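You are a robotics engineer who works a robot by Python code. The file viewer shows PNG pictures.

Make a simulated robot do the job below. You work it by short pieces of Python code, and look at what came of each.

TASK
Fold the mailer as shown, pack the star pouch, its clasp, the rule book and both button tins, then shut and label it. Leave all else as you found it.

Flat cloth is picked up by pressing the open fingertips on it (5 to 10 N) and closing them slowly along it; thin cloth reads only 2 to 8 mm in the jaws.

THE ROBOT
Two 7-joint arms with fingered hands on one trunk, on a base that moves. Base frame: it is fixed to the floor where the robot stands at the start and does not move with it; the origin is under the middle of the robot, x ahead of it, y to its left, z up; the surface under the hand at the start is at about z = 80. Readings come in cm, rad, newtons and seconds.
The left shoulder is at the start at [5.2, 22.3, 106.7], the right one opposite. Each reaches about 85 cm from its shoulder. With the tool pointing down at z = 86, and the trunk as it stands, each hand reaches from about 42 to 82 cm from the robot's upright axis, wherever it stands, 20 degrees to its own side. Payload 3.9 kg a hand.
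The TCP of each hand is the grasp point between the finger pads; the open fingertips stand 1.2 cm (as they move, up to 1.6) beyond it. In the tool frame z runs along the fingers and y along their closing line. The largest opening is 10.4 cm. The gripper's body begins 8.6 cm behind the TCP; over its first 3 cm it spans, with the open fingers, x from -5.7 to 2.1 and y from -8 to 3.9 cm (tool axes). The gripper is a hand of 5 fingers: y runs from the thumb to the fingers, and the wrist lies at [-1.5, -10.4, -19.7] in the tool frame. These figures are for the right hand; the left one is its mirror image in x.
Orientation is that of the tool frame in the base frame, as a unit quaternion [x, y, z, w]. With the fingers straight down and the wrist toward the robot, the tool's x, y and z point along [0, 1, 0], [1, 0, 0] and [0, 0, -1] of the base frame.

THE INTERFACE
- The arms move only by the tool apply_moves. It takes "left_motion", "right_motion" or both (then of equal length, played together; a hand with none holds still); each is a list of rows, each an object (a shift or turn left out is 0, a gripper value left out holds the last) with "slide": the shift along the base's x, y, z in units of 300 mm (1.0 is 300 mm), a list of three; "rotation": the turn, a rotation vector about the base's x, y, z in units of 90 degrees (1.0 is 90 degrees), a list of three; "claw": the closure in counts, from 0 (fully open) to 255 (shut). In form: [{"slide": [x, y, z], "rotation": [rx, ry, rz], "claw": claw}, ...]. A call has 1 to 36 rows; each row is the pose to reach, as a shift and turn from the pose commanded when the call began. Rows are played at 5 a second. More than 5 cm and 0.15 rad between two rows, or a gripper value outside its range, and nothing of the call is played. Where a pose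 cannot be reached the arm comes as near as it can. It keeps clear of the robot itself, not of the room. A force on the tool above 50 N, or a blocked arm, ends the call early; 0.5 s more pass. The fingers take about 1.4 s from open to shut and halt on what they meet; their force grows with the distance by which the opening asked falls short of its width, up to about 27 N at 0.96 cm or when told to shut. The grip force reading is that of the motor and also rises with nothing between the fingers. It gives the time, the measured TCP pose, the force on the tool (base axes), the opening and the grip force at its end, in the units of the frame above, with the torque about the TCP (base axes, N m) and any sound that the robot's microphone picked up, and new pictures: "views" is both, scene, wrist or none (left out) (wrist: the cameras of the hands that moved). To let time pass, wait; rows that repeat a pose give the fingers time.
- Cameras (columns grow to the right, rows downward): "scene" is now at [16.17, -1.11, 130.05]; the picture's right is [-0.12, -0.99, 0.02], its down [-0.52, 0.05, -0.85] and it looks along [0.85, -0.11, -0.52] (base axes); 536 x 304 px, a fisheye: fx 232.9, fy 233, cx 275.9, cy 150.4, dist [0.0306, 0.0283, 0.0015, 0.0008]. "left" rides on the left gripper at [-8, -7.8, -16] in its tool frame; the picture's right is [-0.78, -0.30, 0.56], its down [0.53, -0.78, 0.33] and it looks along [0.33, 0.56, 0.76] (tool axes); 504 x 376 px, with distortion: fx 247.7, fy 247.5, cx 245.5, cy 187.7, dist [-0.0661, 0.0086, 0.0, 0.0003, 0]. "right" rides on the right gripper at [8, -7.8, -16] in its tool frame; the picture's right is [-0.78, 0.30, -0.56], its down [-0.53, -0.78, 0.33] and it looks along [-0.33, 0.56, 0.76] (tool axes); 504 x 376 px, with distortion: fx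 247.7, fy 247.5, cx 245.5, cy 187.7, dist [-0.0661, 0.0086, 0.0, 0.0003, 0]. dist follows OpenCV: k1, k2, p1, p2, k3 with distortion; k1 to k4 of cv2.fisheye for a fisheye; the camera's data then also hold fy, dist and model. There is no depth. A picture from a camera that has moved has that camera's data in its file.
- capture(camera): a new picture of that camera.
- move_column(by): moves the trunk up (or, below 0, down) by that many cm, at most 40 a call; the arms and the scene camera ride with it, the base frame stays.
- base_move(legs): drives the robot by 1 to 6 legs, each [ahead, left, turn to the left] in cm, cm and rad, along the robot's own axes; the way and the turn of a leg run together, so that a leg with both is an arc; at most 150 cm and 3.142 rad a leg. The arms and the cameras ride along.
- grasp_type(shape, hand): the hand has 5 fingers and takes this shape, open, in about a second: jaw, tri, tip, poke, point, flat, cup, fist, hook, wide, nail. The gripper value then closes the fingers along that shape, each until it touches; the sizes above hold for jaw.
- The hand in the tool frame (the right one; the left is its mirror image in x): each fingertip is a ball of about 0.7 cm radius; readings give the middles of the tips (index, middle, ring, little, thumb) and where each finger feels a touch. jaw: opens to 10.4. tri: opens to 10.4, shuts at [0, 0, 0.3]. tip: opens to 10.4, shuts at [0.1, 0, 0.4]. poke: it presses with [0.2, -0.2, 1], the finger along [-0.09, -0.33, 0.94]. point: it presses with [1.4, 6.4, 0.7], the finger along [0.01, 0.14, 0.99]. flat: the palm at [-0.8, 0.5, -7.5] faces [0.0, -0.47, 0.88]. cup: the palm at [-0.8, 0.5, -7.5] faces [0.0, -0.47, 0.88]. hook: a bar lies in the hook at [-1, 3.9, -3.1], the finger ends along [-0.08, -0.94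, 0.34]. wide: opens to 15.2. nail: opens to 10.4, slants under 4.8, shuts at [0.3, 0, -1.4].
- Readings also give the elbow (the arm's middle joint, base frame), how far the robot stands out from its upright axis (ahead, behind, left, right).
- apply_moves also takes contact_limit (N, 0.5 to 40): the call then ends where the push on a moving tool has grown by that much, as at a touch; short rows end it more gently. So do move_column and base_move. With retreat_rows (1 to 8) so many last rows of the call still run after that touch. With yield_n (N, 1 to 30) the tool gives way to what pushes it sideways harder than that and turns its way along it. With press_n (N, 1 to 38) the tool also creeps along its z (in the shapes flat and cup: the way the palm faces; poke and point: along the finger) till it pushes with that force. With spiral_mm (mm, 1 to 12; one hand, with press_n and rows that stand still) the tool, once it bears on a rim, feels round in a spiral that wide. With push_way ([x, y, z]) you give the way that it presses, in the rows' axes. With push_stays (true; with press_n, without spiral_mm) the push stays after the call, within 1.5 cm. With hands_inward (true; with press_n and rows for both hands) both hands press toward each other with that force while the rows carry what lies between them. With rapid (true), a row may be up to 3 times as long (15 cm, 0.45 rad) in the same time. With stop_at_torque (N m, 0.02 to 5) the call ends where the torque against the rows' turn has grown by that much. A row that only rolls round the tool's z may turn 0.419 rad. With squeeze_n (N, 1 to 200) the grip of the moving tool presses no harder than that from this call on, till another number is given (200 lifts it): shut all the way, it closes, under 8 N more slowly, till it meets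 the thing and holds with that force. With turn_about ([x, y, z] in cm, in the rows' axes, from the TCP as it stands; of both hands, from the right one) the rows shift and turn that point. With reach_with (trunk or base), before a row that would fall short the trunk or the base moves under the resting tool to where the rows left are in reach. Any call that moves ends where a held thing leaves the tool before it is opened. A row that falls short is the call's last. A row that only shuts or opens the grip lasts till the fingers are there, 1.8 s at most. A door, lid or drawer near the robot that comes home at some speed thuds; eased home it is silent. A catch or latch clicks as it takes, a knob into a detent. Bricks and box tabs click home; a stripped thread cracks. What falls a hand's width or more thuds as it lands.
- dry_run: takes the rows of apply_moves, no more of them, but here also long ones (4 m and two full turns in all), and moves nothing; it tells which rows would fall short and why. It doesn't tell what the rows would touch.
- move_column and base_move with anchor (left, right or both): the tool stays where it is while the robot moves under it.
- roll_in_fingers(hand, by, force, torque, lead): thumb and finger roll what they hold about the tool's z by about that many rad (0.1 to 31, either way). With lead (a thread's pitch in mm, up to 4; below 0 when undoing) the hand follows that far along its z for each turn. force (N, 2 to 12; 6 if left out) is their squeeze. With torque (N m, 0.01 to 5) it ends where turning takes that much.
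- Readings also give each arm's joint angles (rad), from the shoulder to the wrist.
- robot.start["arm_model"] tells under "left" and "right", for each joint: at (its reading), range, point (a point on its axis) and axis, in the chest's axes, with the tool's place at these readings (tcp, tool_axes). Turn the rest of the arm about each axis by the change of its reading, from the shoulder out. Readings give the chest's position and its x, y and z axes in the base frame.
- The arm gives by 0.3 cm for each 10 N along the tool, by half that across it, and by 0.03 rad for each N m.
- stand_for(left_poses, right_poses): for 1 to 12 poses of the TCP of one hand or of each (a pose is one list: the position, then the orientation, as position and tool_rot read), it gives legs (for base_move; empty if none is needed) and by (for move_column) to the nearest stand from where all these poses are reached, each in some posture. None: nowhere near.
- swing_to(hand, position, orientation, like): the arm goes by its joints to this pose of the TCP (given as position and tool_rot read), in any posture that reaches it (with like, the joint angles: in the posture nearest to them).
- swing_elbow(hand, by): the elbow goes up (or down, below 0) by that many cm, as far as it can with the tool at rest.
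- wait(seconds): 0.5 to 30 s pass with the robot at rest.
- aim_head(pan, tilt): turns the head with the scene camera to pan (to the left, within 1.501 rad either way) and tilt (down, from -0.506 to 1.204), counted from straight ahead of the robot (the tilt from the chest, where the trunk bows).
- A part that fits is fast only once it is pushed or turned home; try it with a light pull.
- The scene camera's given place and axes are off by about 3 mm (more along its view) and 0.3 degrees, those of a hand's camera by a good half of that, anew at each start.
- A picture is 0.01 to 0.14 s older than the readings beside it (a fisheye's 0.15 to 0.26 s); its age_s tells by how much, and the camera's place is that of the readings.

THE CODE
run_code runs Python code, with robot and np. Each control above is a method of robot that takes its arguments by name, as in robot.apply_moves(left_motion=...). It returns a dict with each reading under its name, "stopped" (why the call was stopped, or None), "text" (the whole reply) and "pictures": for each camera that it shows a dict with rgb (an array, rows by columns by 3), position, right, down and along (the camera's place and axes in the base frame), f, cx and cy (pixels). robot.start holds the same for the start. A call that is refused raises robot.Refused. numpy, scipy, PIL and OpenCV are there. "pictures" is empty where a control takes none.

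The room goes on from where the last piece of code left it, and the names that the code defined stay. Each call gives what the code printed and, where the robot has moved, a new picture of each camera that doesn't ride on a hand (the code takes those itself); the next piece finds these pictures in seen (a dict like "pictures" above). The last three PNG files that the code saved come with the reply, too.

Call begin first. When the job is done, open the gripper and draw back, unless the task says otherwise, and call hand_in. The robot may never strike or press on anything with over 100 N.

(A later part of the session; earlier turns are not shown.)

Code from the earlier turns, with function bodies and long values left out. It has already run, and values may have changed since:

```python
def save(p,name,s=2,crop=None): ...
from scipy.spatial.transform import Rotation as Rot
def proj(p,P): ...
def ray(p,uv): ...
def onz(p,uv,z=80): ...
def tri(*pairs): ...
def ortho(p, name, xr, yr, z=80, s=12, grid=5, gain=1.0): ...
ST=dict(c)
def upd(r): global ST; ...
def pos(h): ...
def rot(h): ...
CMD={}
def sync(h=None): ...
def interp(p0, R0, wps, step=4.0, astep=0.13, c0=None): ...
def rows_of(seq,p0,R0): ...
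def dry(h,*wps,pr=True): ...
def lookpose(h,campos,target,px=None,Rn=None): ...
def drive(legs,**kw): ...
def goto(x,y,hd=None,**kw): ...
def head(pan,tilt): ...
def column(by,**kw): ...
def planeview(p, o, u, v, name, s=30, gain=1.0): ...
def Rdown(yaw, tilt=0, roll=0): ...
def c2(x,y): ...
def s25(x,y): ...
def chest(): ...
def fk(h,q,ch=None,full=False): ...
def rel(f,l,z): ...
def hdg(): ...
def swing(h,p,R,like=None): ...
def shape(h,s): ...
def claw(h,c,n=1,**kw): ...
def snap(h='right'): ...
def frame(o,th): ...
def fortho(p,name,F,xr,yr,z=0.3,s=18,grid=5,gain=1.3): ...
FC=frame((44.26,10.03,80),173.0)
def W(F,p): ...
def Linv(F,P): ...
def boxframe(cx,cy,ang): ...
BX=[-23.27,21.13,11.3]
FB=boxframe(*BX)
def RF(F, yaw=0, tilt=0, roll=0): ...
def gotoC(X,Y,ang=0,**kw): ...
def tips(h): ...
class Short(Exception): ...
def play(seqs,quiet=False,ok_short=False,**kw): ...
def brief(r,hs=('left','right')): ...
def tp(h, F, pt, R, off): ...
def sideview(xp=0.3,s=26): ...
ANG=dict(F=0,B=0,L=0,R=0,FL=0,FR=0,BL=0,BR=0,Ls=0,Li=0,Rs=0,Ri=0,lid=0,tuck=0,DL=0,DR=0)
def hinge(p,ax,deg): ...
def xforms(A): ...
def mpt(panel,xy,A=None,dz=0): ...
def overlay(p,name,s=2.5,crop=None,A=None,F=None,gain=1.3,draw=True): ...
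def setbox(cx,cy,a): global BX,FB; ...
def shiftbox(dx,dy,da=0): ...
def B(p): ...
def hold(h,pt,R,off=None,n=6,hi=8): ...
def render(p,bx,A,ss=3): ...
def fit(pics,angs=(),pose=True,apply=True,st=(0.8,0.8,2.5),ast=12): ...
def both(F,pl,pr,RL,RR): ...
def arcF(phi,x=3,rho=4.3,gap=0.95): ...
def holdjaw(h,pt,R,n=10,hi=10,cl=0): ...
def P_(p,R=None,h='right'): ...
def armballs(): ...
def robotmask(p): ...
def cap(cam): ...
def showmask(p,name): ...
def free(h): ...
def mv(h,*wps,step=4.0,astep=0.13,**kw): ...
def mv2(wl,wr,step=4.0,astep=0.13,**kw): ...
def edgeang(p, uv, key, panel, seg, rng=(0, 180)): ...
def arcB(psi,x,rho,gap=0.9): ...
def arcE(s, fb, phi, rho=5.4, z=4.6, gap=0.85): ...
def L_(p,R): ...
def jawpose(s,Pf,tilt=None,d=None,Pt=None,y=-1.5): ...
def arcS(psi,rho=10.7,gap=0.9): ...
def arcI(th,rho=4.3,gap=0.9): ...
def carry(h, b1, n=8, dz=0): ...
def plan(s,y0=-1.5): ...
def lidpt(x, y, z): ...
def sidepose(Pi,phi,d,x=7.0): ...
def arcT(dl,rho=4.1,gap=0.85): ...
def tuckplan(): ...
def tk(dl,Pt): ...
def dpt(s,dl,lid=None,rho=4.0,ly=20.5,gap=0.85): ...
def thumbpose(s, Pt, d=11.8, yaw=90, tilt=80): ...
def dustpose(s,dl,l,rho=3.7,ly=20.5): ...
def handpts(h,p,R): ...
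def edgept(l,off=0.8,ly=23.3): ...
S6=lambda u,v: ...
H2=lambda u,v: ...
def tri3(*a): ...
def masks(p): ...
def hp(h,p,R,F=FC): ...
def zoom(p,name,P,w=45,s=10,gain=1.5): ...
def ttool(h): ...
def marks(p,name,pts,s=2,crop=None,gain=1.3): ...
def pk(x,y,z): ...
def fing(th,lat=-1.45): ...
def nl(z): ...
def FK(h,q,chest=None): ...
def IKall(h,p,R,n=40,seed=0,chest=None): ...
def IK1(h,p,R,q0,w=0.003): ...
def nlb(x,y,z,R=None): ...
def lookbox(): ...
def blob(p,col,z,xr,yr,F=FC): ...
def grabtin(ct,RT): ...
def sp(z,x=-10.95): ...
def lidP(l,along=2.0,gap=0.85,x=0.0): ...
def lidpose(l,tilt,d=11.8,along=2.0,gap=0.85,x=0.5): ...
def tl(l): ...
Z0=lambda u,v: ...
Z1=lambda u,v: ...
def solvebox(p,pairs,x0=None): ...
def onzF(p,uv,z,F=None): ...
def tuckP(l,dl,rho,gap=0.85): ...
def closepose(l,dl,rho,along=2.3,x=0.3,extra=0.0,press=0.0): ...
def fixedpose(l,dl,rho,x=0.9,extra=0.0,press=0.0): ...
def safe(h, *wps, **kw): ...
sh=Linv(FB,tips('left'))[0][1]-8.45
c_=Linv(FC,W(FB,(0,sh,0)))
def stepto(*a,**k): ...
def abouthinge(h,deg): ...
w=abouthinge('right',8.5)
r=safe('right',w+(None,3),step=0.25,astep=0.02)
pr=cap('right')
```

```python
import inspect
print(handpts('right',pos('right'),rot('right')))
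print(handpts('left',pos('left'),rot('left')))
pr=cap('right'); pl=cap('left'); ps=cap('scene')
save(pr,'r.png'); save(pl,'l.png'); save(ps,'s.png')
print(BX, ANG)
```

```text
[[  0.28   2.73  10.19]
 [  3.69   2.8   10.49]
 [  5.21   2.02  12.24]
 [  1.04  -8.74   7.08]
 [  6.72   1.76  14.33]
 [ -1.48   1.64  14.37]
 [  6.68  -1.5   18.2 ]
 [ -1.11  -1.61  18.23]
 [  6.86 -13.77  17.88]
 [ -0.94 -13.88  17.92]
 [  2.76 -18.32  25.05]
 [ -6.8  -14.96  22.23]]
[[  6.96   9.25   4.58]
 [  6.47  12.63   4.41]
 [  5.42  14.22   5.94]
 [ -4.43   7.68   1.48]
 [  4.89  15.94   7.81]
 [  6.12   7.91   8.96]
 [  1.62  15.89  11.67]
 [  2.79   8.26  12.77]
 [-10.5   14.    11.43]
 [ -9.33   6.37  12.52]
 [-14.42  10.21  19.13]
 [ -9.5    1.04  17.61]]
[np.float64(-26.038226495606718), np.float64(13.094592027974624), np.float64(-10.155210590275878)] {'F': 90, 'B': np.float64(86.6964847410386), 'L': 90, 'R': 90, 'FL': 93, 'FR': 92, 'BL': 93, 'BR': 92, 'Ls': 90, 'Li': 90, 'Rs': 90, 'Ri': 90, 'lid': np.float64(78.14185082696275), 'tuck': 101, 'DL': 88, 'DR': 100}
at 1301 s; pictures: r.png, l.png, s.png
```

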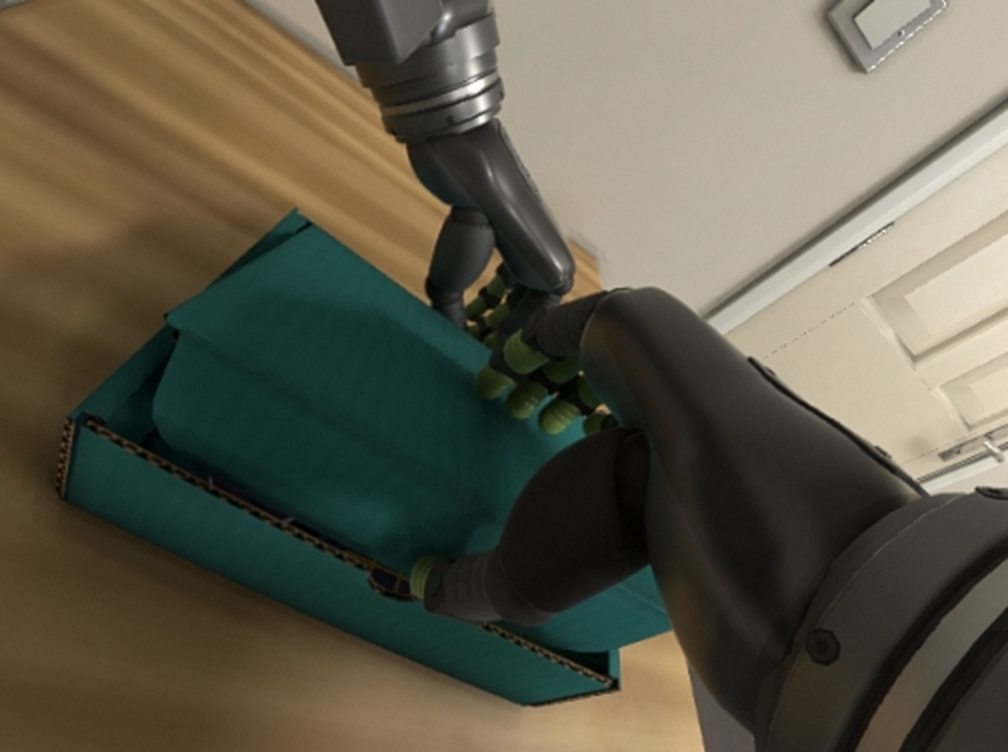

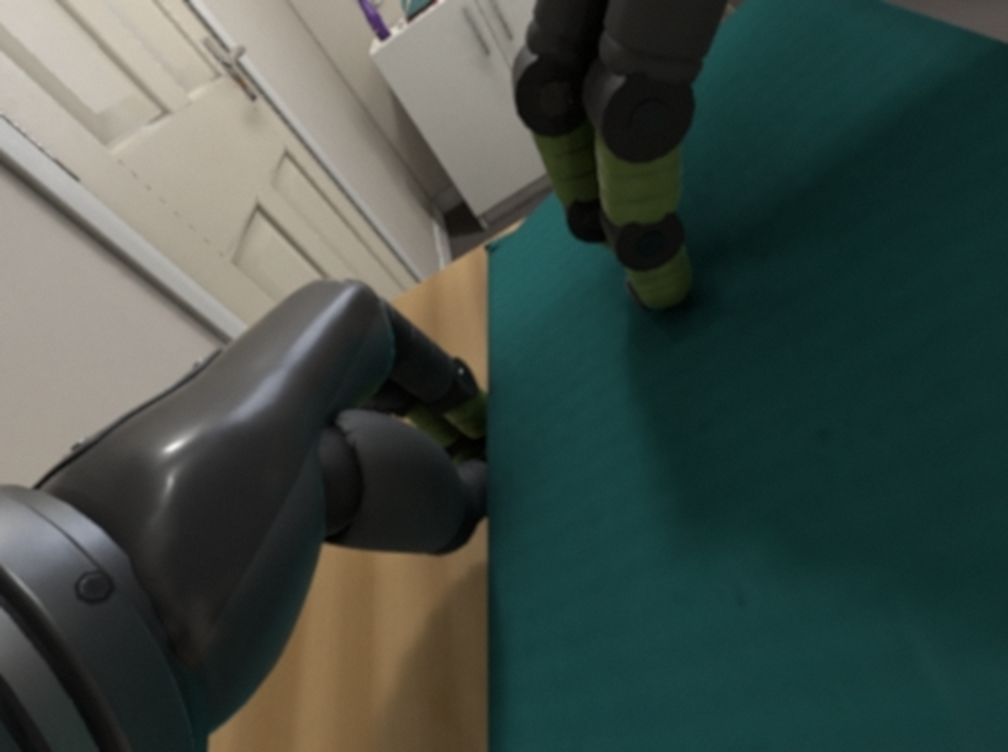

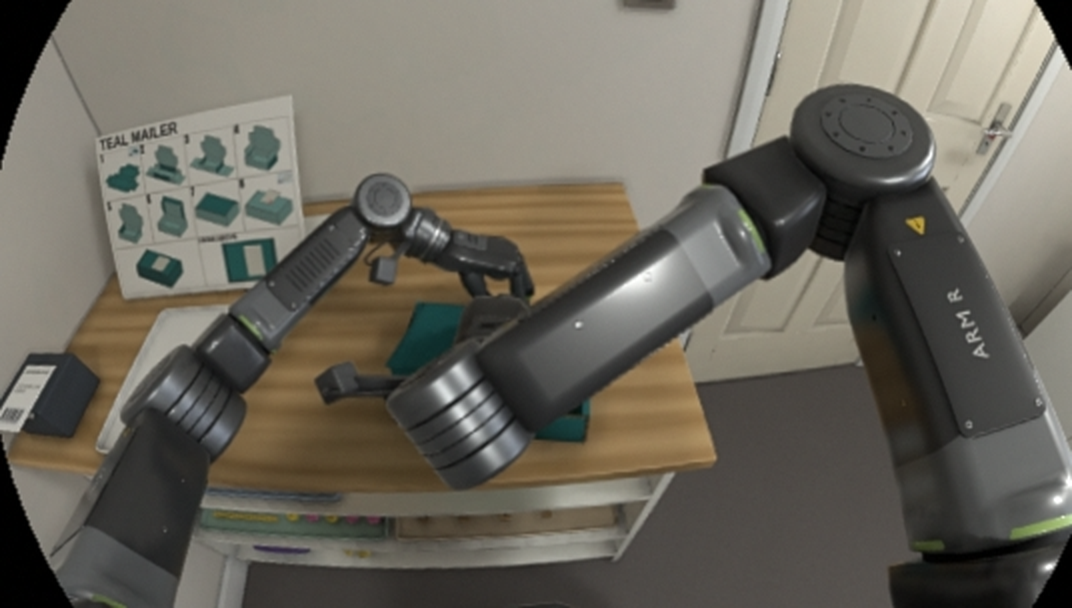

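```python
print(Linv(FB,tips('right')))
print(ST.keys())
```

```text
[[ 0.25  0.95  9.63]
 [ 2.05  1.03  9.58]
 [ 3.65  0.97  9.99]
 [ 5.14  0.73 11.14]
 [ 1.08 -7.05  7.44]]
dict_keys(['stopped', 'text', 'time_s', 'left_position', 'left_tool_rot', 'left_contact_force', 'left_wrist_torque', 'left_finger_gap', 'left_gripper_force', 'left_shape', 'left_fingertips', 'left_joint angles', 'left_elbow', 'right_position', 'right_tool_rot', 'right_contact_force', 'right_wrist_torque', 'right_finger_gap', 'right_gripper_force', 'right_shape', 'right_fingertips', 'right_joint angles', 'right_elbow', 'trunk travel left (down, up)', 'robot x, y, heading', 'stands out', 'chest position', 'chest axes', 'head pan, tilt', 'pictures', "left joints allow a turn about the tool's z of", "right joints allow a turn about the tool's z of", 'left hand out of reach, approached as far as the arm can', 'left_mean force', 'right_mean force', 'stopped in row 8 (left hand)', 'stopped in row 10 (left hand)', 'right_touch', 'stopped in row 11 (right hand)', 'stopped in row 10 (right hand)', 'left_touch', 'stopped in row 9 (left hand)', 'stopped in row 11 (left hand)', 'stopped in row 4 (left hand)', 'left_still pressing with', 'stopped in row 8 (right hand)', 'stopped in row 5 (left hand)', 'stopped in row 9 (right hand)', 'stopped in row 7 (left hand)', 'stopped in row 6 (left hand)', 'stopped in row 6 (right hand)', 'right_still pressing with', 'stopped in row 5 (right hand)', 'heard', 'stopped in row 3 (left hand)', 'stopped in row 3 (right hand)', 'stopped in row 13 (left hand)', 'stopped in row 12 (left hand)', 'stopped in row 1 (left hand)', 'stopped in row 7 (right hand)', 'stopped in row 4 (right hand)'])
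at 1301 s; pictures: none, as the robot has not moved
```

```python
def pose2(l,Pt,x=1.0,press=0.0):
    T=ttool('right'); ti,tt=T[0],T[4]; v0=(ti-tt)[1:]; d=np.linalg.norm(v0); Pt=np.array(Pt,float)
    al=np.linspace(0,12,241); Q=np.array([lidP(l,a,0.85-press)[1:] for a in al]); k=np.argmin(abs(np.linalg.norm(Q-Pt,axis=1)-d)); v=Q[k]-Pt
    t=np.degrees(np.arctan2(v[1],v[0])+np.arctan2(v0[1],v0[0]))
    R=RF(FB,0,t,0); return (W(FB,(x,*Pt))-R.apply(tt),R),(round(t,1),al[k],Q[k])
for l,Pt in [(76,(-7.07,7.44)),(80,(-7.3,7.6)),(84,(-7.6,7.8)),(89,(-7.9,7.9)),(93.3,(-7.9,7.9))]:
    print(l,pose2(l,Pt)[1])
def st2(l,Pt,**k):
    w,inf=pose2(l,Pt,**k); r=safe('right',w+(None,3),step=0.3,astep=0.05); print(l,inf,Linv(FB,tips('right'))[[0,4]][:,1:].ravel(),np.array(r['right_contact_force'])@FB[1],np.array(r['left_contact_force'])@FB[1],r['right_finger_gap'],r.get('heard')); return r
st2(80,(-7.25,7.55)); st2(83,(-7.6,7.75))
pr=cap('right'); save(pr,'r.png')
```

```text
76 (np.float64(13.4), np.float64(7.2), array([1.03, 9.32]))
80 (np.float64(8.9), np.float64(7.25), array([0.89, 8.84]))
84 (np.float64(4.2), np.float64(7.2), array([0.68, 8.36]))
89 (np.float64(-0.7), np.float64(7.050000000000001), array([0.39, 7.75]))
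93.3 (np.float64(-4.6), np.float64(7.1000000000000005), array([0.35, 7.19]))
80 (np.float64(9.2), np.float64(7.300000000000001), array([0.94, 8.82])) [ 1.07  9.05 -7.45  7.61] [ 0.16 -2.88  4.9 ] [-0.02  3.13  0.  ] 6.98 None
83 (np.float64(4.8), np.float64(7.5), array([1.02, 8.43])) [ 0.92  8.71 -7.33  7.9 ] [ 0.24 -2.12  5.6 ] [-0.71  3.65 -0.5 ] 6.84 None
at 1303 s; pictures: scene, r.png
```

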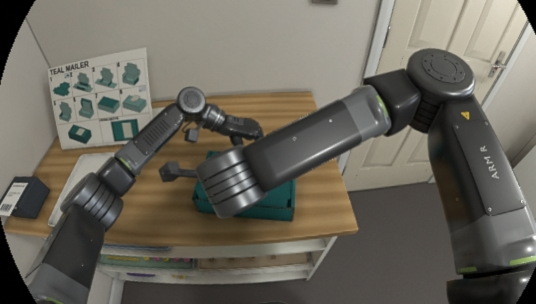

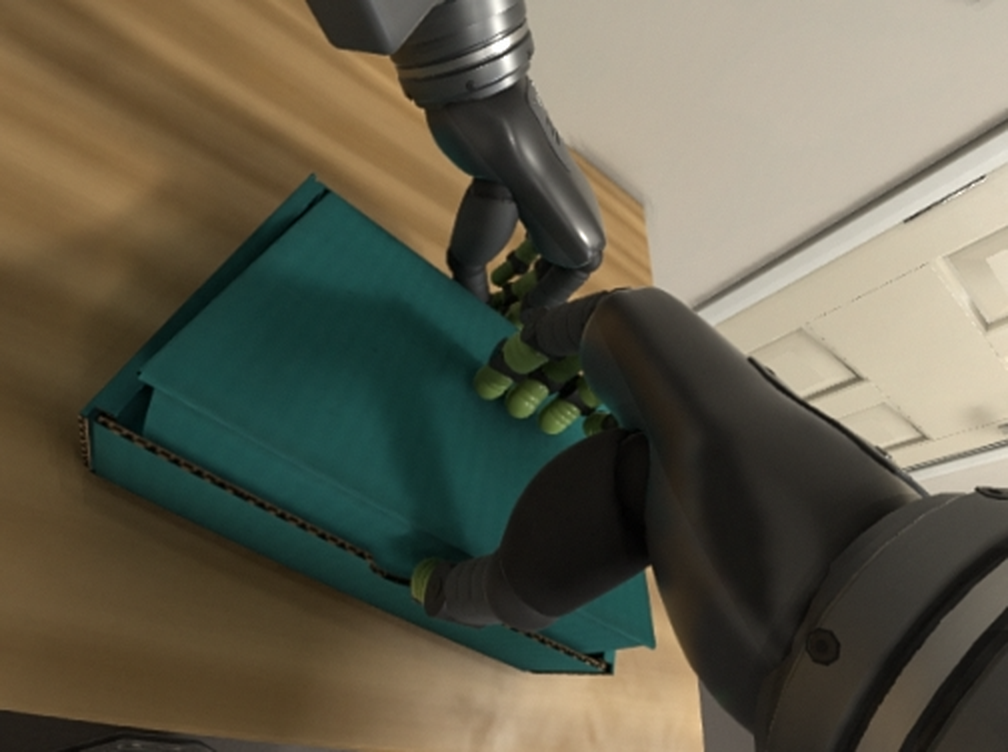

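```python
print(ST.get('right_touch'))
r=st2(84,(-8.1,8.0)); print(r.get('right_touch'))
r=st2(87,(-8.3,8.1)); print(r.get('right_touch'))
pr=cap('right'); save(pr,'r.png')
```

```text
[None, [-1.11, 4.18, 1.16], None, None, [0.04, -3.63, 0.47]]
84 (np.float64(3.4), np.float64(6.7), array([0.19, 8.44])) [ 0.45  8.56 -7.56  7.93] [-0.49  0.9   3.4 ] [-0.54 -0.27  0.7 ] 6.94 None
[None, [-1.07, 4.2, 1.27], None, None, [-0.02, -3.17, 0.34]]
87 (np.float64(-0.5), np.float64(6.3500000000000005), array([-0.26,  8.08])) [-0.15  8.26 -8.46  8.3 ] [0.42 1.7  3.6 ] [-0.18  0.26 -0.6 ] 6.96 None
[None, [-0.97, 4.03, 1.16], None, None, None]
at 1305 s; pictures: scene, r.png
```

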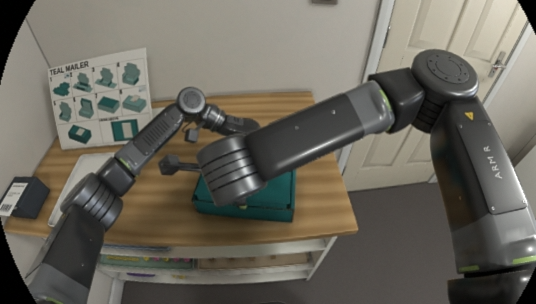

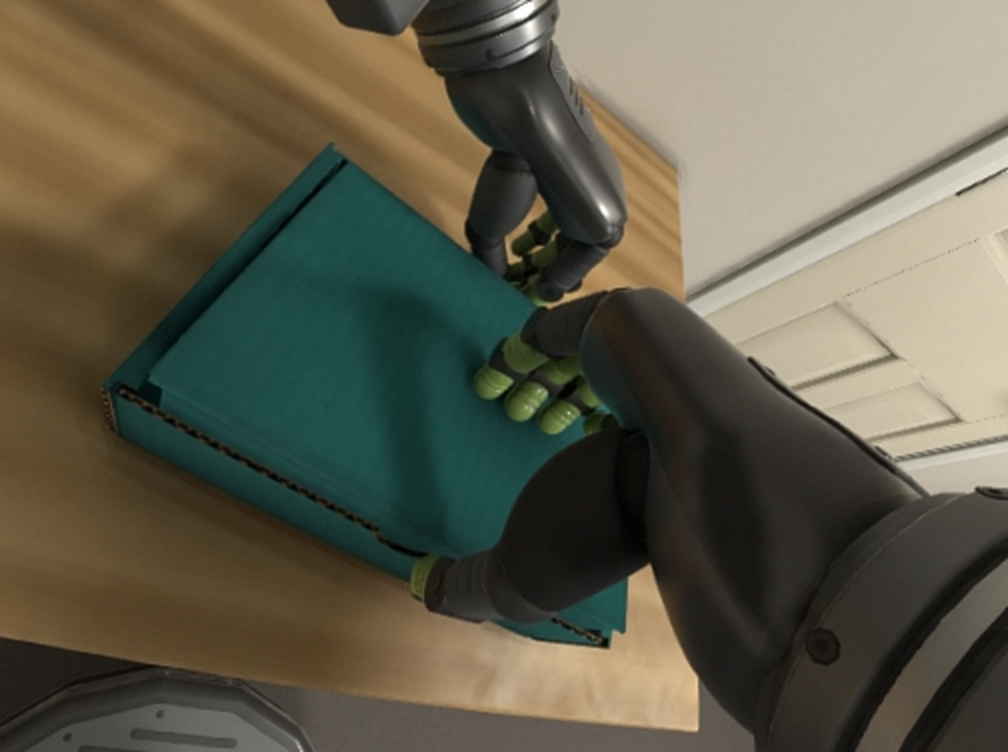

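```python
r=st2(90,(-8.3,8.1)); print(r.get('right_touch'))
r=st2(93.3,(-8.3,8.0)); print(r.get('right_touch'))
print(r['text'])
pr=cap('right'); save(pr,'r.png'); pl=cap('left'); save(pl,'l.png')
```

```text
90 (np.float64(-2.8), np.float64(6.65), array([-0.04,  7.64])) [ 0.05  7.9  -8.24  8.31] [ 1.21 -0.88  4.3 ] [0.23 0.28 0.2 ] 6.95 None
[None, [-0.96, 3.9, 1.23], None, None, None]
93.3 (np.float64(-5.2), np.float64(6.7), array([-0.05,  7.19])) [ 0.07  7.33 -8.2   8.06] [ 0.87 -0.78  4.1 ] [ 0.42 -1.02  0.1 ] 7.02 None
[None, [-0.91, 4.12, 1.15], None, None, None]
time_s: 1307.1
left_position: [64.76, -14.21, 83.28]
left_tool_rot: [-0.653, 0.743, 0.146, -0.034]
left_contact_force: [-0.1, 1.1, 0.1]
left_wrist_torque: [0.04, -0.01, -0.03]
left_finger_gap: 0.02
left_gripper_force: 26.7
left_shape: jaw
left_fingertips: [[-0.57, 0.38, 0.37], [0.92, 0.19, 0.33], [2.74, 0.42, -0.02], [4.22, 0.62, -1.21], [0.08, -0.04, 0.11]]
left_joint angles: [1.265, 0.332, -1.07, 1.11, 1.876, -1.246, -0.976]
left_elbow: [98.97, 2.71, 96.95]
right_position: [68.97, -2.1, 88.04]
right_tool_rot: [0.988, -0.152, 0.008, -0.04]
right_contact_force: [-0.6, 1.0, 4.1]
right_wrist_torque: [-0.12, 0.07, 0.01]
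right_finger_gap: 7.02
right_gripper_force: 0.1
right_shape: jaw
right_fingertips: [[0.56, 4.11, 0.38], [-1.12, 4.16, 0.36], [-2.74, 4.11, -0.01], [-4.22, 4.16, -1.19], [-0.06, -4.19, 0.32]]
right_touch: [-, [-0.91, 4.12, 1.15], -, -, -]
right_joint angles: [1.894, 0.213, -1.77, 1.993, 1.166, -1.564, 1.99]
right_elbow: [40.57, 7.29, 115.11]
right joints allow a turn about the tool's z of: [1.396, -4.363]
trunk travel left (down, up): [-21.0, 18.2]
robot x, y, heading: [71.97, 39.67, -1.698]
stands out: [64.2, 41.0, 39.4, 33.7]
chest position: [72.12, 39.43, 109.32]
chest axes: [[-0.1226, -0.9851, -0.1204], [0.9924, -0.1234, -0.0003], [-0.0146, -0.1195, 0.9927]]
head pan, tilt: [-0.099, 0.698]
at 1307 s; pictures: scene, r.png, l.png
```

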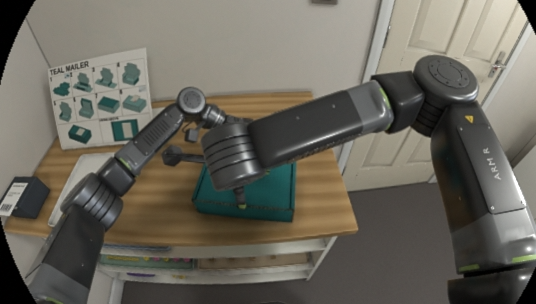

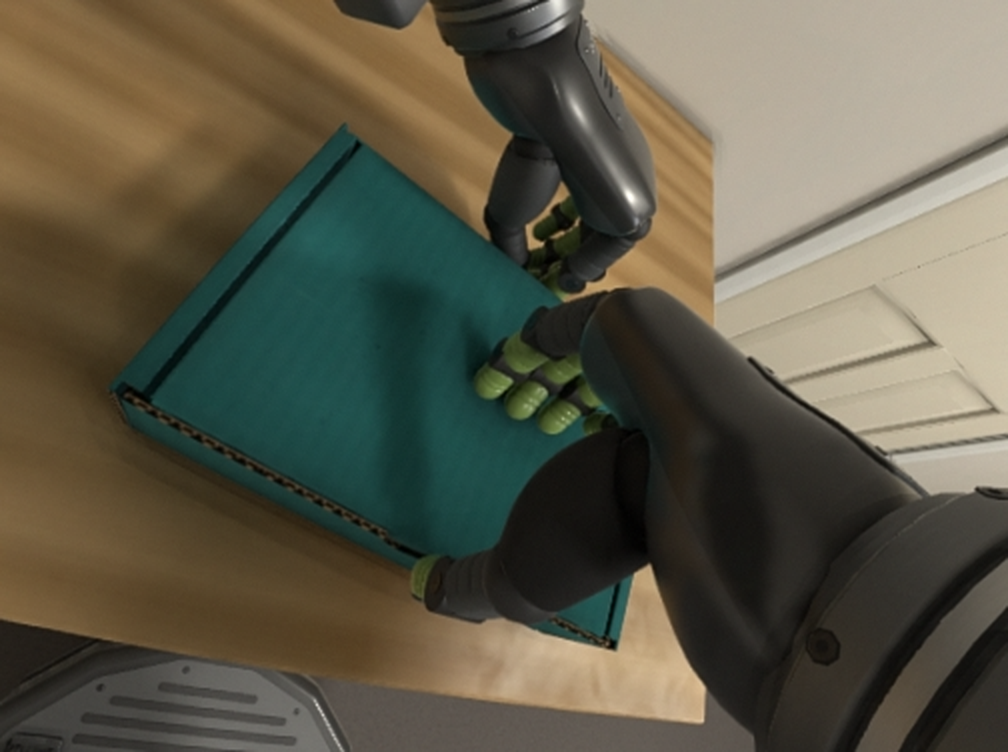

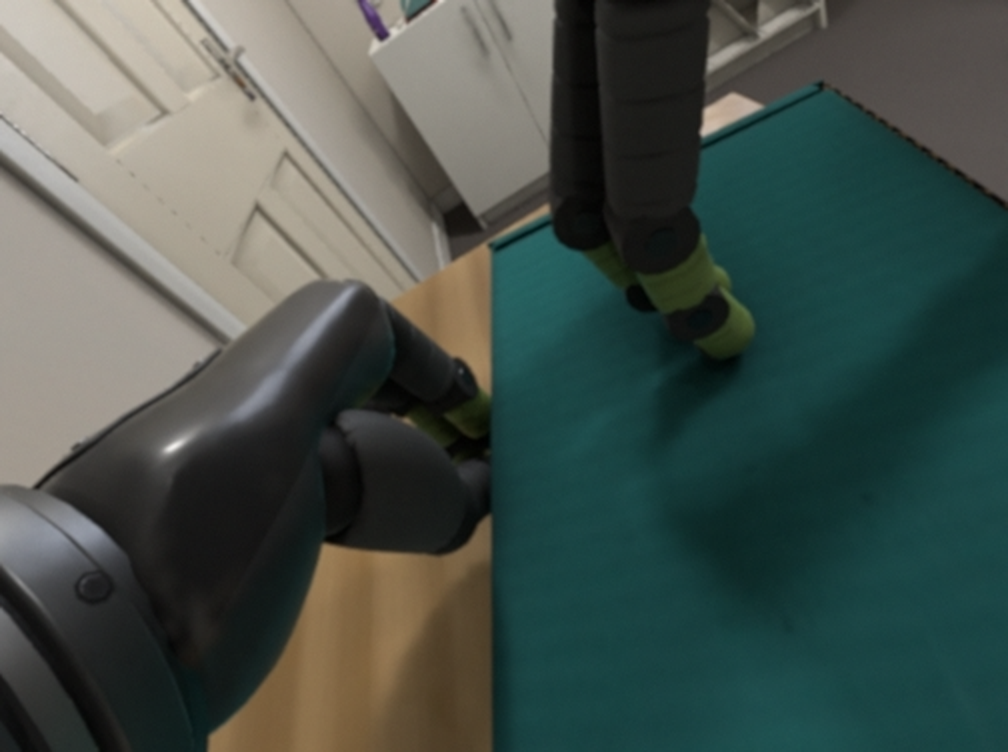

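```python
p,R=CMD['right']
r=safe('right',(p+[0,0,-0.2],R,None,3),(None,None,None,3),step=0.3); print(Linv(FB,tips('right'))[[0,1,4]],np.array(r['right_contact_force'])@FB[1],r.get('heard'))
pr=cap('right'); save(pr,'r0.png')
r=safe('right',(p+[0,0,0.6],R,None,4),(p+[0,0,3],R,None,3),step=1.0); print(Linv(FB,tips('right'))[[0,1,4]],np.array(r['right_contact_force'])@FB[1],r.get('heard'))
pr=cap('right'); save(pr,'r.png'); pl=cap('left'); save(pl,'l.png')
```

```text
[[ 0.39  0.04  7.04]
 [ 2.13  0.07  7.  ]
 [ 0.98 -8.23  7.81]] [-0.21 -1.01  2.7 ] None
[[ 0.3  -0.05 10.16]
 [ 2.04 -0.02 10.13]
 [ 0.89 -8.31 10.95]] [-0.6  -0.08  0.1 ] None
at 1311 s; pictures: scene, r0.png, r.png, l.png
```

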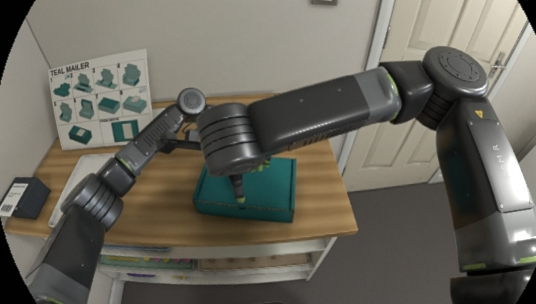

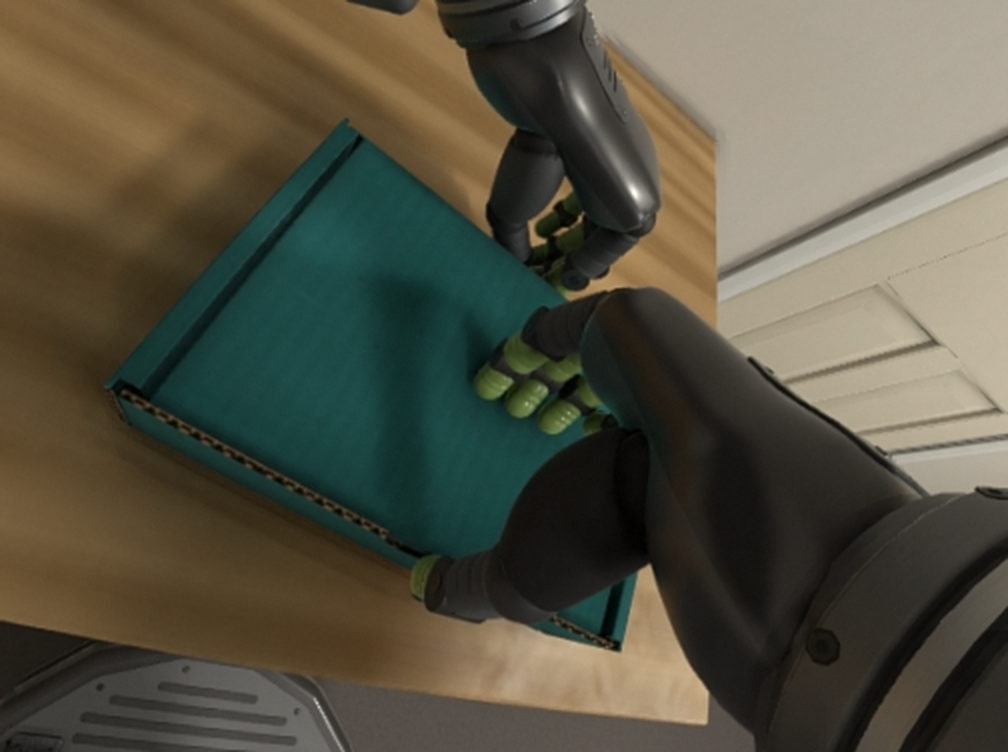

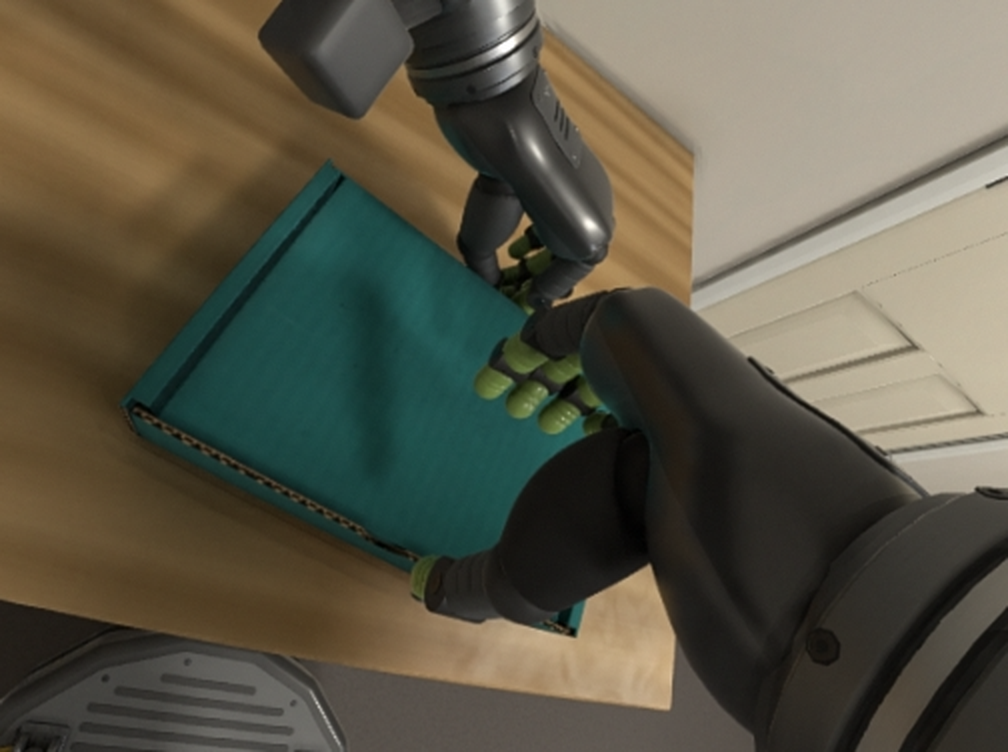

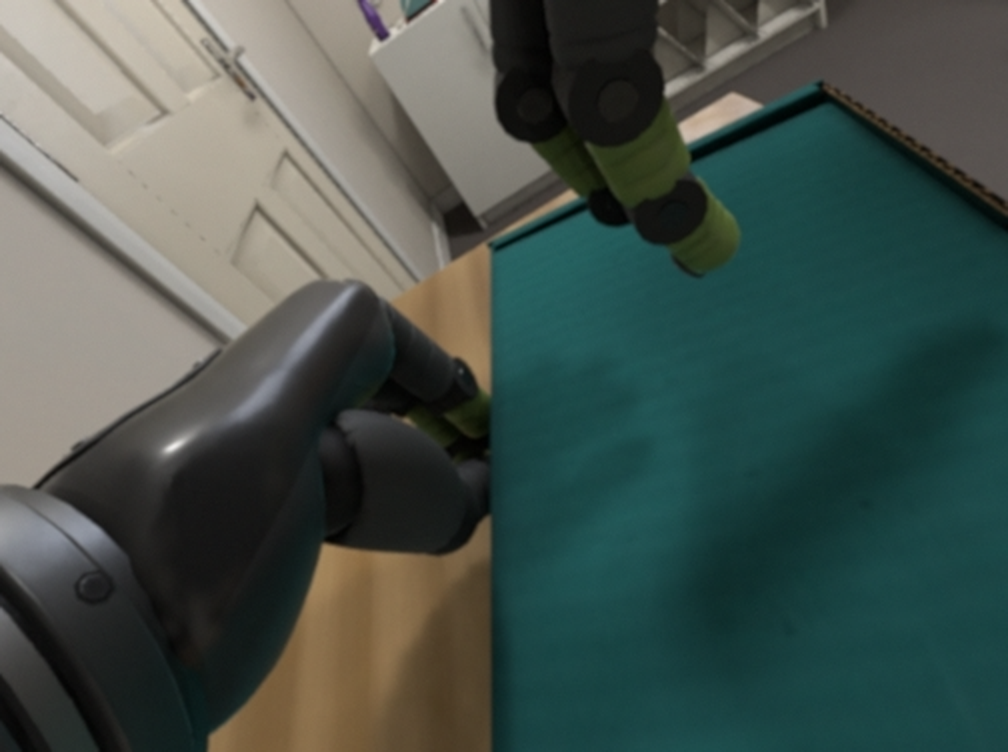

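```python
p,R=CMD['right']
w=[(W(FB,(6,-8,17)),R),(W(FB,(16,-14,22)),RF(FB,15,10,0))]
print(dry('right',*w))
pL,RL=CMD['left']; q=Linv(FB,pL); print(q)
wl=[(W(FB,q+[0,1.8,0.3]),RL),(W(FB,q+[-2,1.8,9]),RL),(W(FB,(-14,2,19)),RF(FB,-55,15,0))]
print(dry('left',*wl))
```

```text
right 3 rows: right hand would fall short: row 3 (row 3: joint 4 at its end (1 is at the shoulder); short by 5.2 cm and 0.14 rad; the last pose is in reach with the trunk moved by -10.0 cm; with reach_with the robot looks for a place from which the rows are in reach)
right fingertips at the last pose, as now bent (base frame): [[58.0, 7.9, 102.3], [56.3, 7.8, 102.3], [54.7, 8.0, 102.7], [53.2, 8.2, 103.9], [57.7, 16.1, 101.0]]
{'stopped': None, 'text': 'right hand would fall short: row 3 (row 3: joint 4 at its end (1 is at the shoulder); short by 5.2 cm and 0.14 rad; the last pose is in reach with the trunk moved by -10.0 cm; with reach_with the robot looks for a place from which the rows are in reach)\nright fingertips at the last pose, as now bent (base frame): [[58.0, 7.9, 102.3], [56.3, 7.8, 102.3], [54.7, 8.0, 102.7], [53.2, 8.2, 103.9], [57.7, 16.1, 101.0]]', 'right hand would fall short': 'row 3 (row 3: joint 4 at its end (1 is at the shoulder); short by 5.2 cm and 0.14 rad; the last pose is in reach with the trunk moved by -10.0 cm; with reach_with the robot looks for a place from which the rows are in reach)', 'right fingertips at the last pose, as now bent (base frame)': [[58.0, 7.9, 102.3], [56.3, 7.8, 102.3], [54.7, 8.0, 102.7], [53.2, 8.2, 103.9], [57.7, 16.1, 101.0]], 'pictures': {}}
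[1.08 8.82 3.6 ]
left 4 rows: every row is in reach
left fingertips at the last pose, as now bent (base frame): [[80.5, -11.7, 98.3], [81.2, -13.1, 98.4], [81.6, -14.8, 98.7], [82.2, -16.3, 99.9], [81.3, -12.2, 98.5]]
{'stopped': None, 'text': 'every row is in reach\nleft fingertips at the last pose, as now bent (base frame): [[80.5, -11.7, 98.3], [81.2, -13.1, 98.4], [81.6, -14.8, 98.7], [82.2, -16.3, 99.9], [81.3, -12.2, 98.5]]', 'every row is in reach': '', 'left fingertips at the last pose, as now bent (base frame)': [[80.5, -11.7, 98.3], [81.2, -13.1, 98.4], [81.6, -14.8, 98.7], [82.2, -16.3, 99.9], [81.3, -12.2, 98.5]], 'pictures': {}}
at 1311 s; pictures: scene
```

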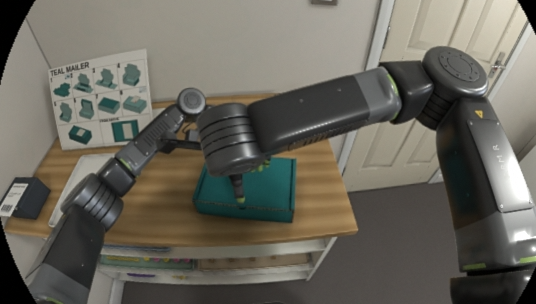

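```python
w=[(W(FB,(5,-4,16)),RF(FB,0,5,0)),(W(FB,(22,0,20)),RF(FB,20,25,0))]
d=dry('right',*w)
if 'every row' in d['text']:
    safe('right',*w)
    safe('left',wl[0],step=0.6); safe('left',wl[1],step=2); safe('left',wl[2])
    ps=cap('scene'); pr=cap('right'); pl=cap('left')
    save(ps,'s.png'); save(pr,'r.png'); save(pl,'l.png')
    print(ST['left_joint angles'],ST['right_joint angles'])
```

```text
right 3 rows: right hand would fall short: row 3 (row 3: joint 4 at its end (1 is at the shoulder); short by 6.8 cm and 0.192 rad; the last pose is in reach with the trunk moved by 10.0 cm; with reach_with the robot looks for a place from which the rows are in reach)
right fingertips at the last pose, as now bent (base frame): [[48.5, -3.5, 101.4], [46.8, -3.6, 101.4], [45.2, -3.5, 101.7], [43.6, -3.1, 102.8], [47.5, 4.1, 97.9]]
at 1311 s; pictures: scene
```

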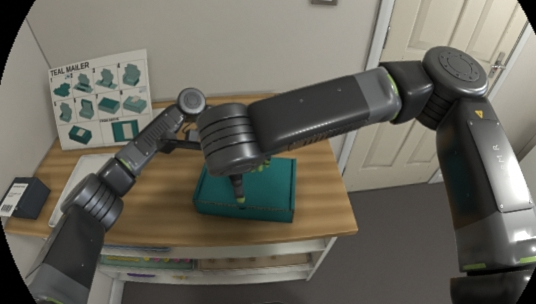

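```python
safe('left',wl[0],step=0.6); safe('left',wl[1],step=2); safe('left',wl[2])
for w in ([(W(FB,(5,-2,16)),RF(FB,0,0,0)),(W(FB,(20,12,17)),RF(FB,0,10,0))],[(W(FB,(5,-2,16)),RF(FB,0,0,0)),(W(FB,(22,16,17)),RF(FB,0,15,0))]):
    d=dry('right',*w)
    if 'every row' in d['text']:
        safe('right',*w); break
ps=cap('scene'); pr=cap('right'); pl=cap('left')
save(ps,'s.png'); save(pr,'r.png'); save(pl,'l.png')
print(ST['left_joint angles'],ST['right_joint angles'])
```

```text
right 4 rows: every row is in reach
right fingertips at the last pose, as now bent (base frame): [[45.4, -15.8, 97.3], [43.7, -15.4, 97.3], [42.3, -14.7, 97.7], [40.9, -14.2, 98.9], [47.3, -7.8, 96.0]]
[1.363, 0.949, -0.927, 1.805, 1.777, -1.122, -0.374] [2.042, 0.846, -1.805, 2.039, 0.969, -1.346, 1.461]
at 1319 s; pictures: scene, s.png, r.png, l.png
```

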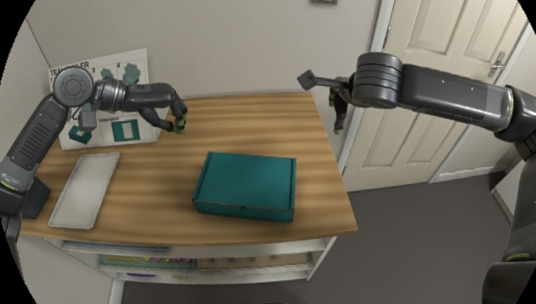

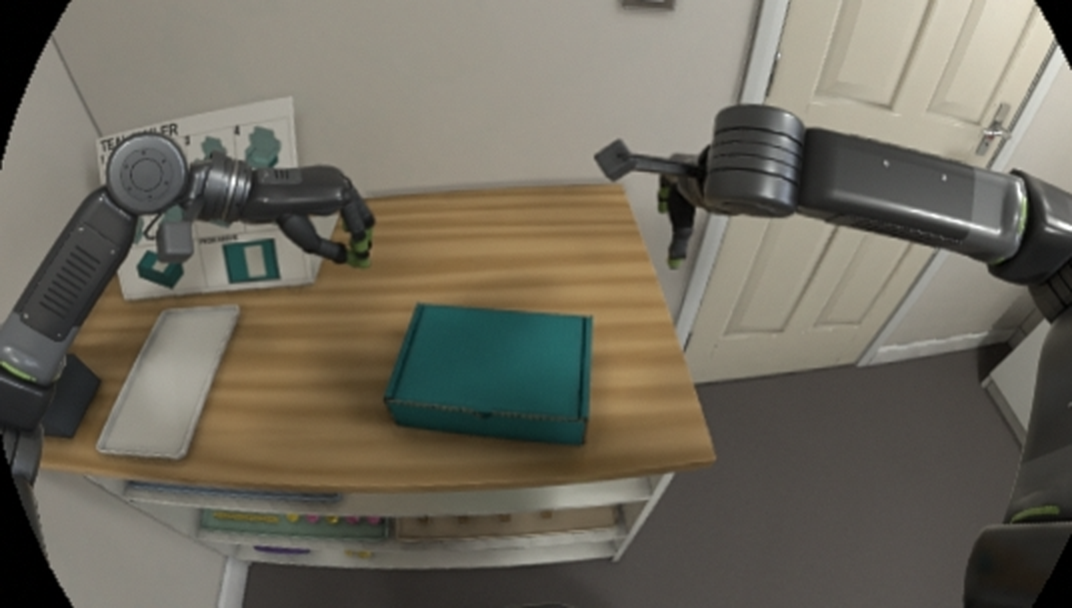

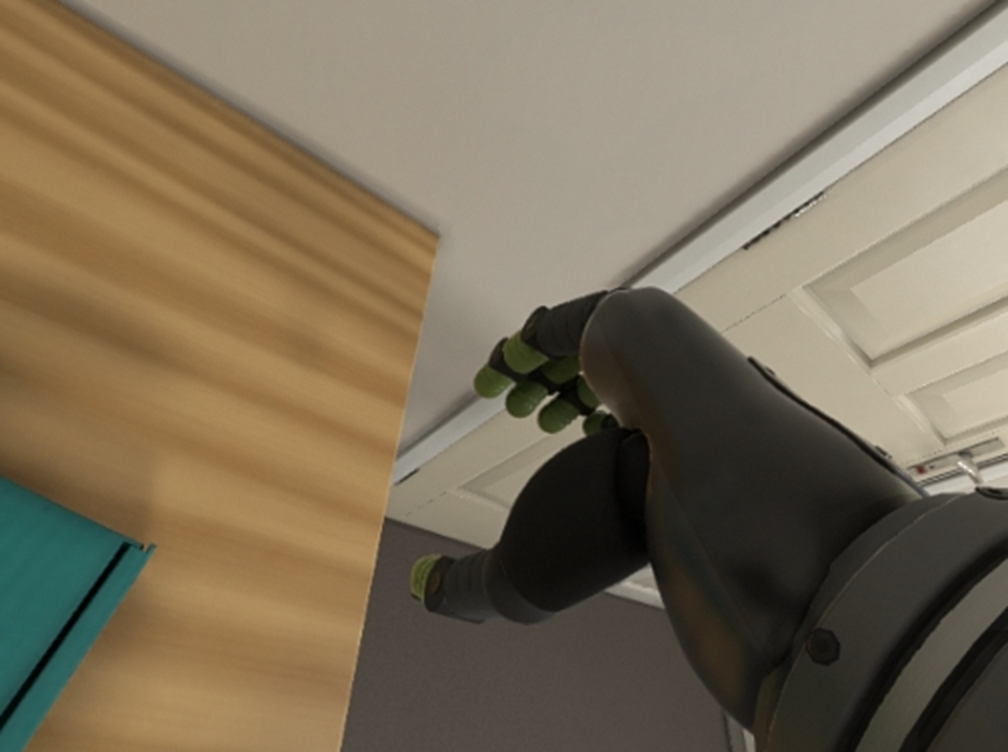

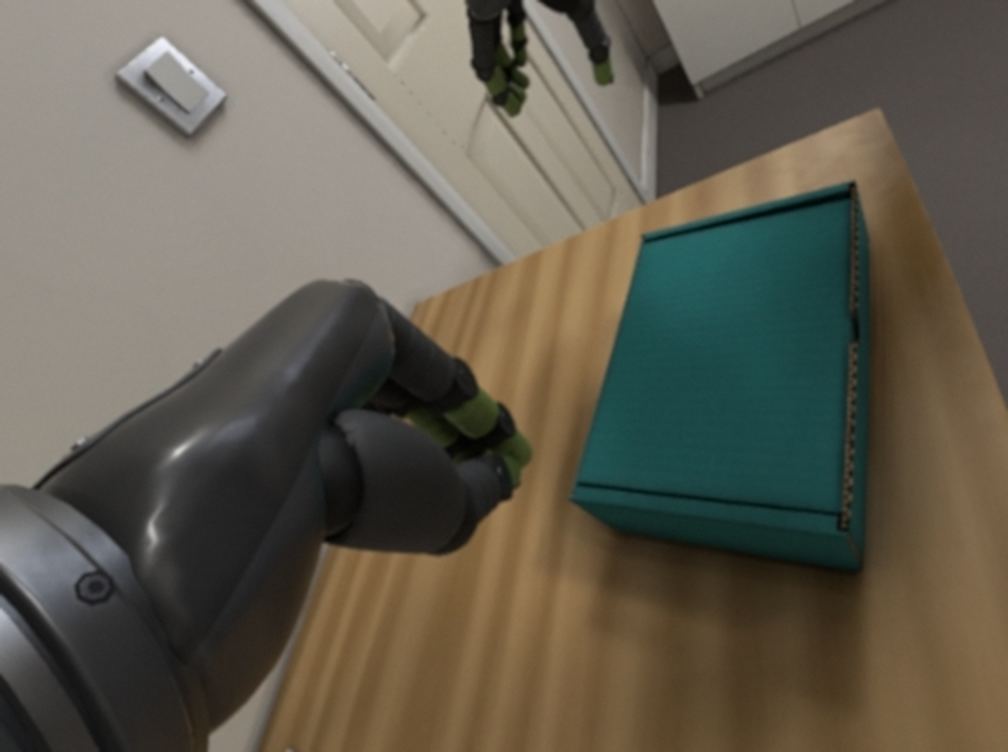

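```python
ANG.update(lid=94.5,tuck=90,DL=90,DR=90)
fit([ps,pl],angs=())
overlay(pl,'l.png',s=2)
print(Linv(FC,np.array(ST['left_elbow'])),hp('left',pos('left'),rot('left')))
```

```text
fit [-25.56  13.11 -10.52] {} cost 2571 -> 1982
[-71.72  -9.09  24.13] [[-33.93  19.42  20.08]
 [-35.34  22.52  20.41]
 [-36.67  23.55  22.17]
 [-44.65  15.16  17.11]
 [-37.52  24.8   24.28]
 [-34.09  17.35  24.25]
 [-40.39  23.35  28.19]
 [-37.13  16.27  28.16]
 [-51.54  18.21  28.02]
 [-48.27  11.13  27.99]
 [-53.77  12.53  35.22]
 [-46.65   5.36  32.27]]
at 1319 s; pictures: l.png
```

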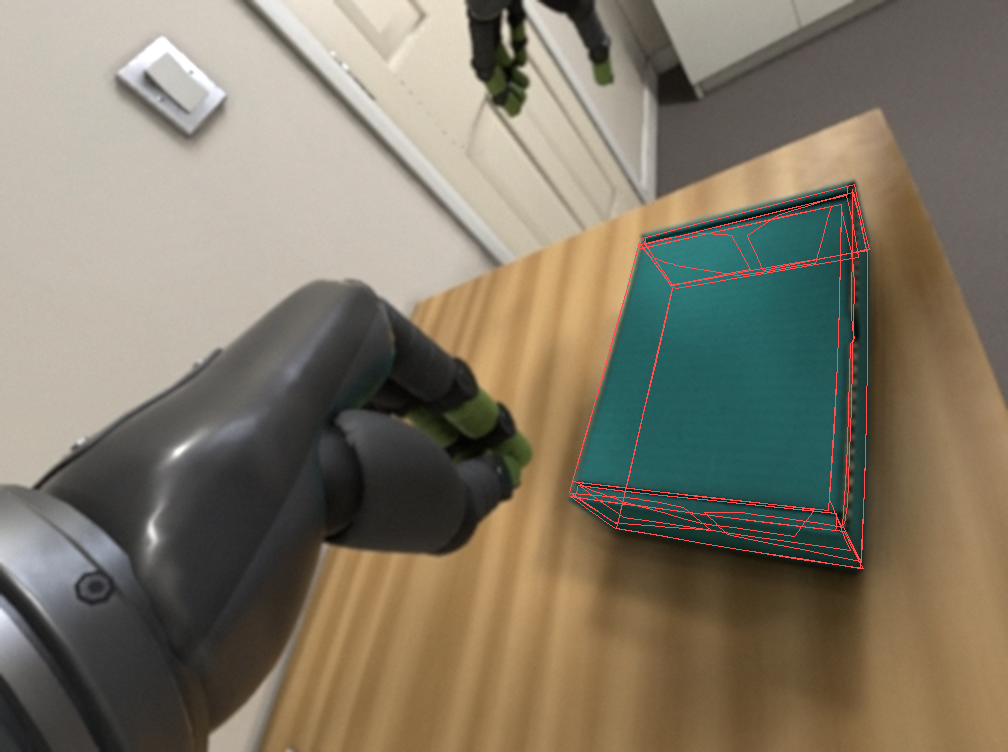

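```python
print(np.array(robot.start['arm_model']['left']['range']))
p1,R1=lookpose('left',W(FC,(-76,-10,24)),W(FC,(-97,6,7)),Rn=RF(FC,10,40,0))
print(hp('left',p1,R1))
q,e=IK1('left',p1,R1,ST['left_joint angles']); print(q,e, Linv(FC,FK('left',q)[2]) if np.ndim(FK('left',q)[2]) else FK('left',q)[2])
d=dry('left',(p1,R1))
```

```text
[[-1.15  2.97]
 [-0.4   2.57]
 [-2.57  2.57]
 [ 0.03  2.51]
 [-2.86  2.86]
 [-2.01  2.01]
 [-3.    3.  ]]
[[-96.24  -3.43  16.55]
 [-98.5   -5.64  17.84]
 [-98.5   -7.01  19.85]
 [-89.86 -12.68  12.57]
 [-98.75  -7.96  22.26]
 [-93.11  -2.51  19.88]
 [-95.41  -9.82  25.57]
 [-90.04  -4.64  23.31]
 [-87.31 -18.9   24.  ]
 [-81.94 -13.72  21.73]
 [-79.39 -18.54  29.12]
 [-76.   -10.    24.  ]]
[ 1.83  2.26 -1.61  2.11  0.69 -0.98  0.67] 4.118391644974989e-05 [[-39.39 -28.89  28.91]
 [-46.34 -28.87  28.9 ]
 [-53.91 -35.07  27.99]
 [-72.85 -48.    25.97]
 [-76.28 -38.79  26.92]
 [-79.35 -18.58  29.12]
 [-83.22 -15.76  26.41]]
left 6 rows: every row is in reach
left fingertips at the last pose, as now bent (base frame): [[137.7, 6.1, 94.4], [138.8, 7.2, 94.9], [140.0, 8.0, 95.8], [140.8, 8.9, 97.4], [137.9, 6.9, 94.7]]
at 1319 s; pictures: scene
```

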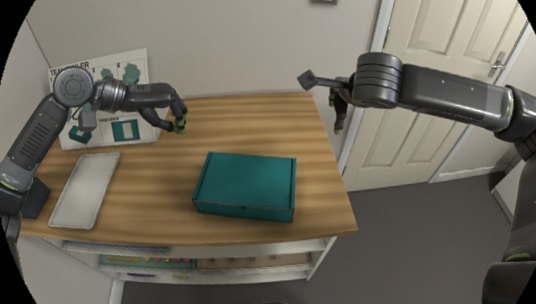

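```python
p1,R1=lookpose('left',W(FC,(-73,-8,24)),W(FC,(-97,6,7)),px=(340,200),Rn=RF(FC,10,40,0))
print(hp('left',p1,R1))
d=dry('left',(p1,R1))
if 'every row' in d['text'] and hp('left',p1,R1)[:,0].min()>-99 and hp('left',p1,R1)[:4,2].min()>13:
    safe('left',(p1,R1)); D1=cap('left'); save(D1,'l.png'); print(ST['left_joint angles'],Linv(FC,np.array(ST['left_elbow'])))
```

```text
[[-93.53   0.63  20.51]
 [-95.74  -1.54  21.94]
 [-95.55  -3.11  23.8 ]
 [-88.62  -8.58  14.75]
 [-95.5   -4.27  26.12]
 [-89.86   1.    23.36]
 [-91.86  -6.68  28.68]
 [-86.49  -1.66  26.05]
 [-84.87 -16.08  25.02]
 [-79.5  -11.06  22.39]
 [-76.26 -16.77  28.82]
 [-73.    -8.    24.  ]]
left 6 rows: every row is in reach
left fingertips at the last pose, as now bent (base frame): [[135.2, 2.3, 97.6], [136.3, 3.3, 98.1], [137.5, 4.2, 99.0], [138.1, 5.2, 100.6], [135.4, 3.1, 97.8]]
[1.569, 2.211, -1.525, 2.199, 0.396, -0.881, 1.03] [-73.63 -46.6   31.17]
at 1323 s; pictures: scene, l.png
```

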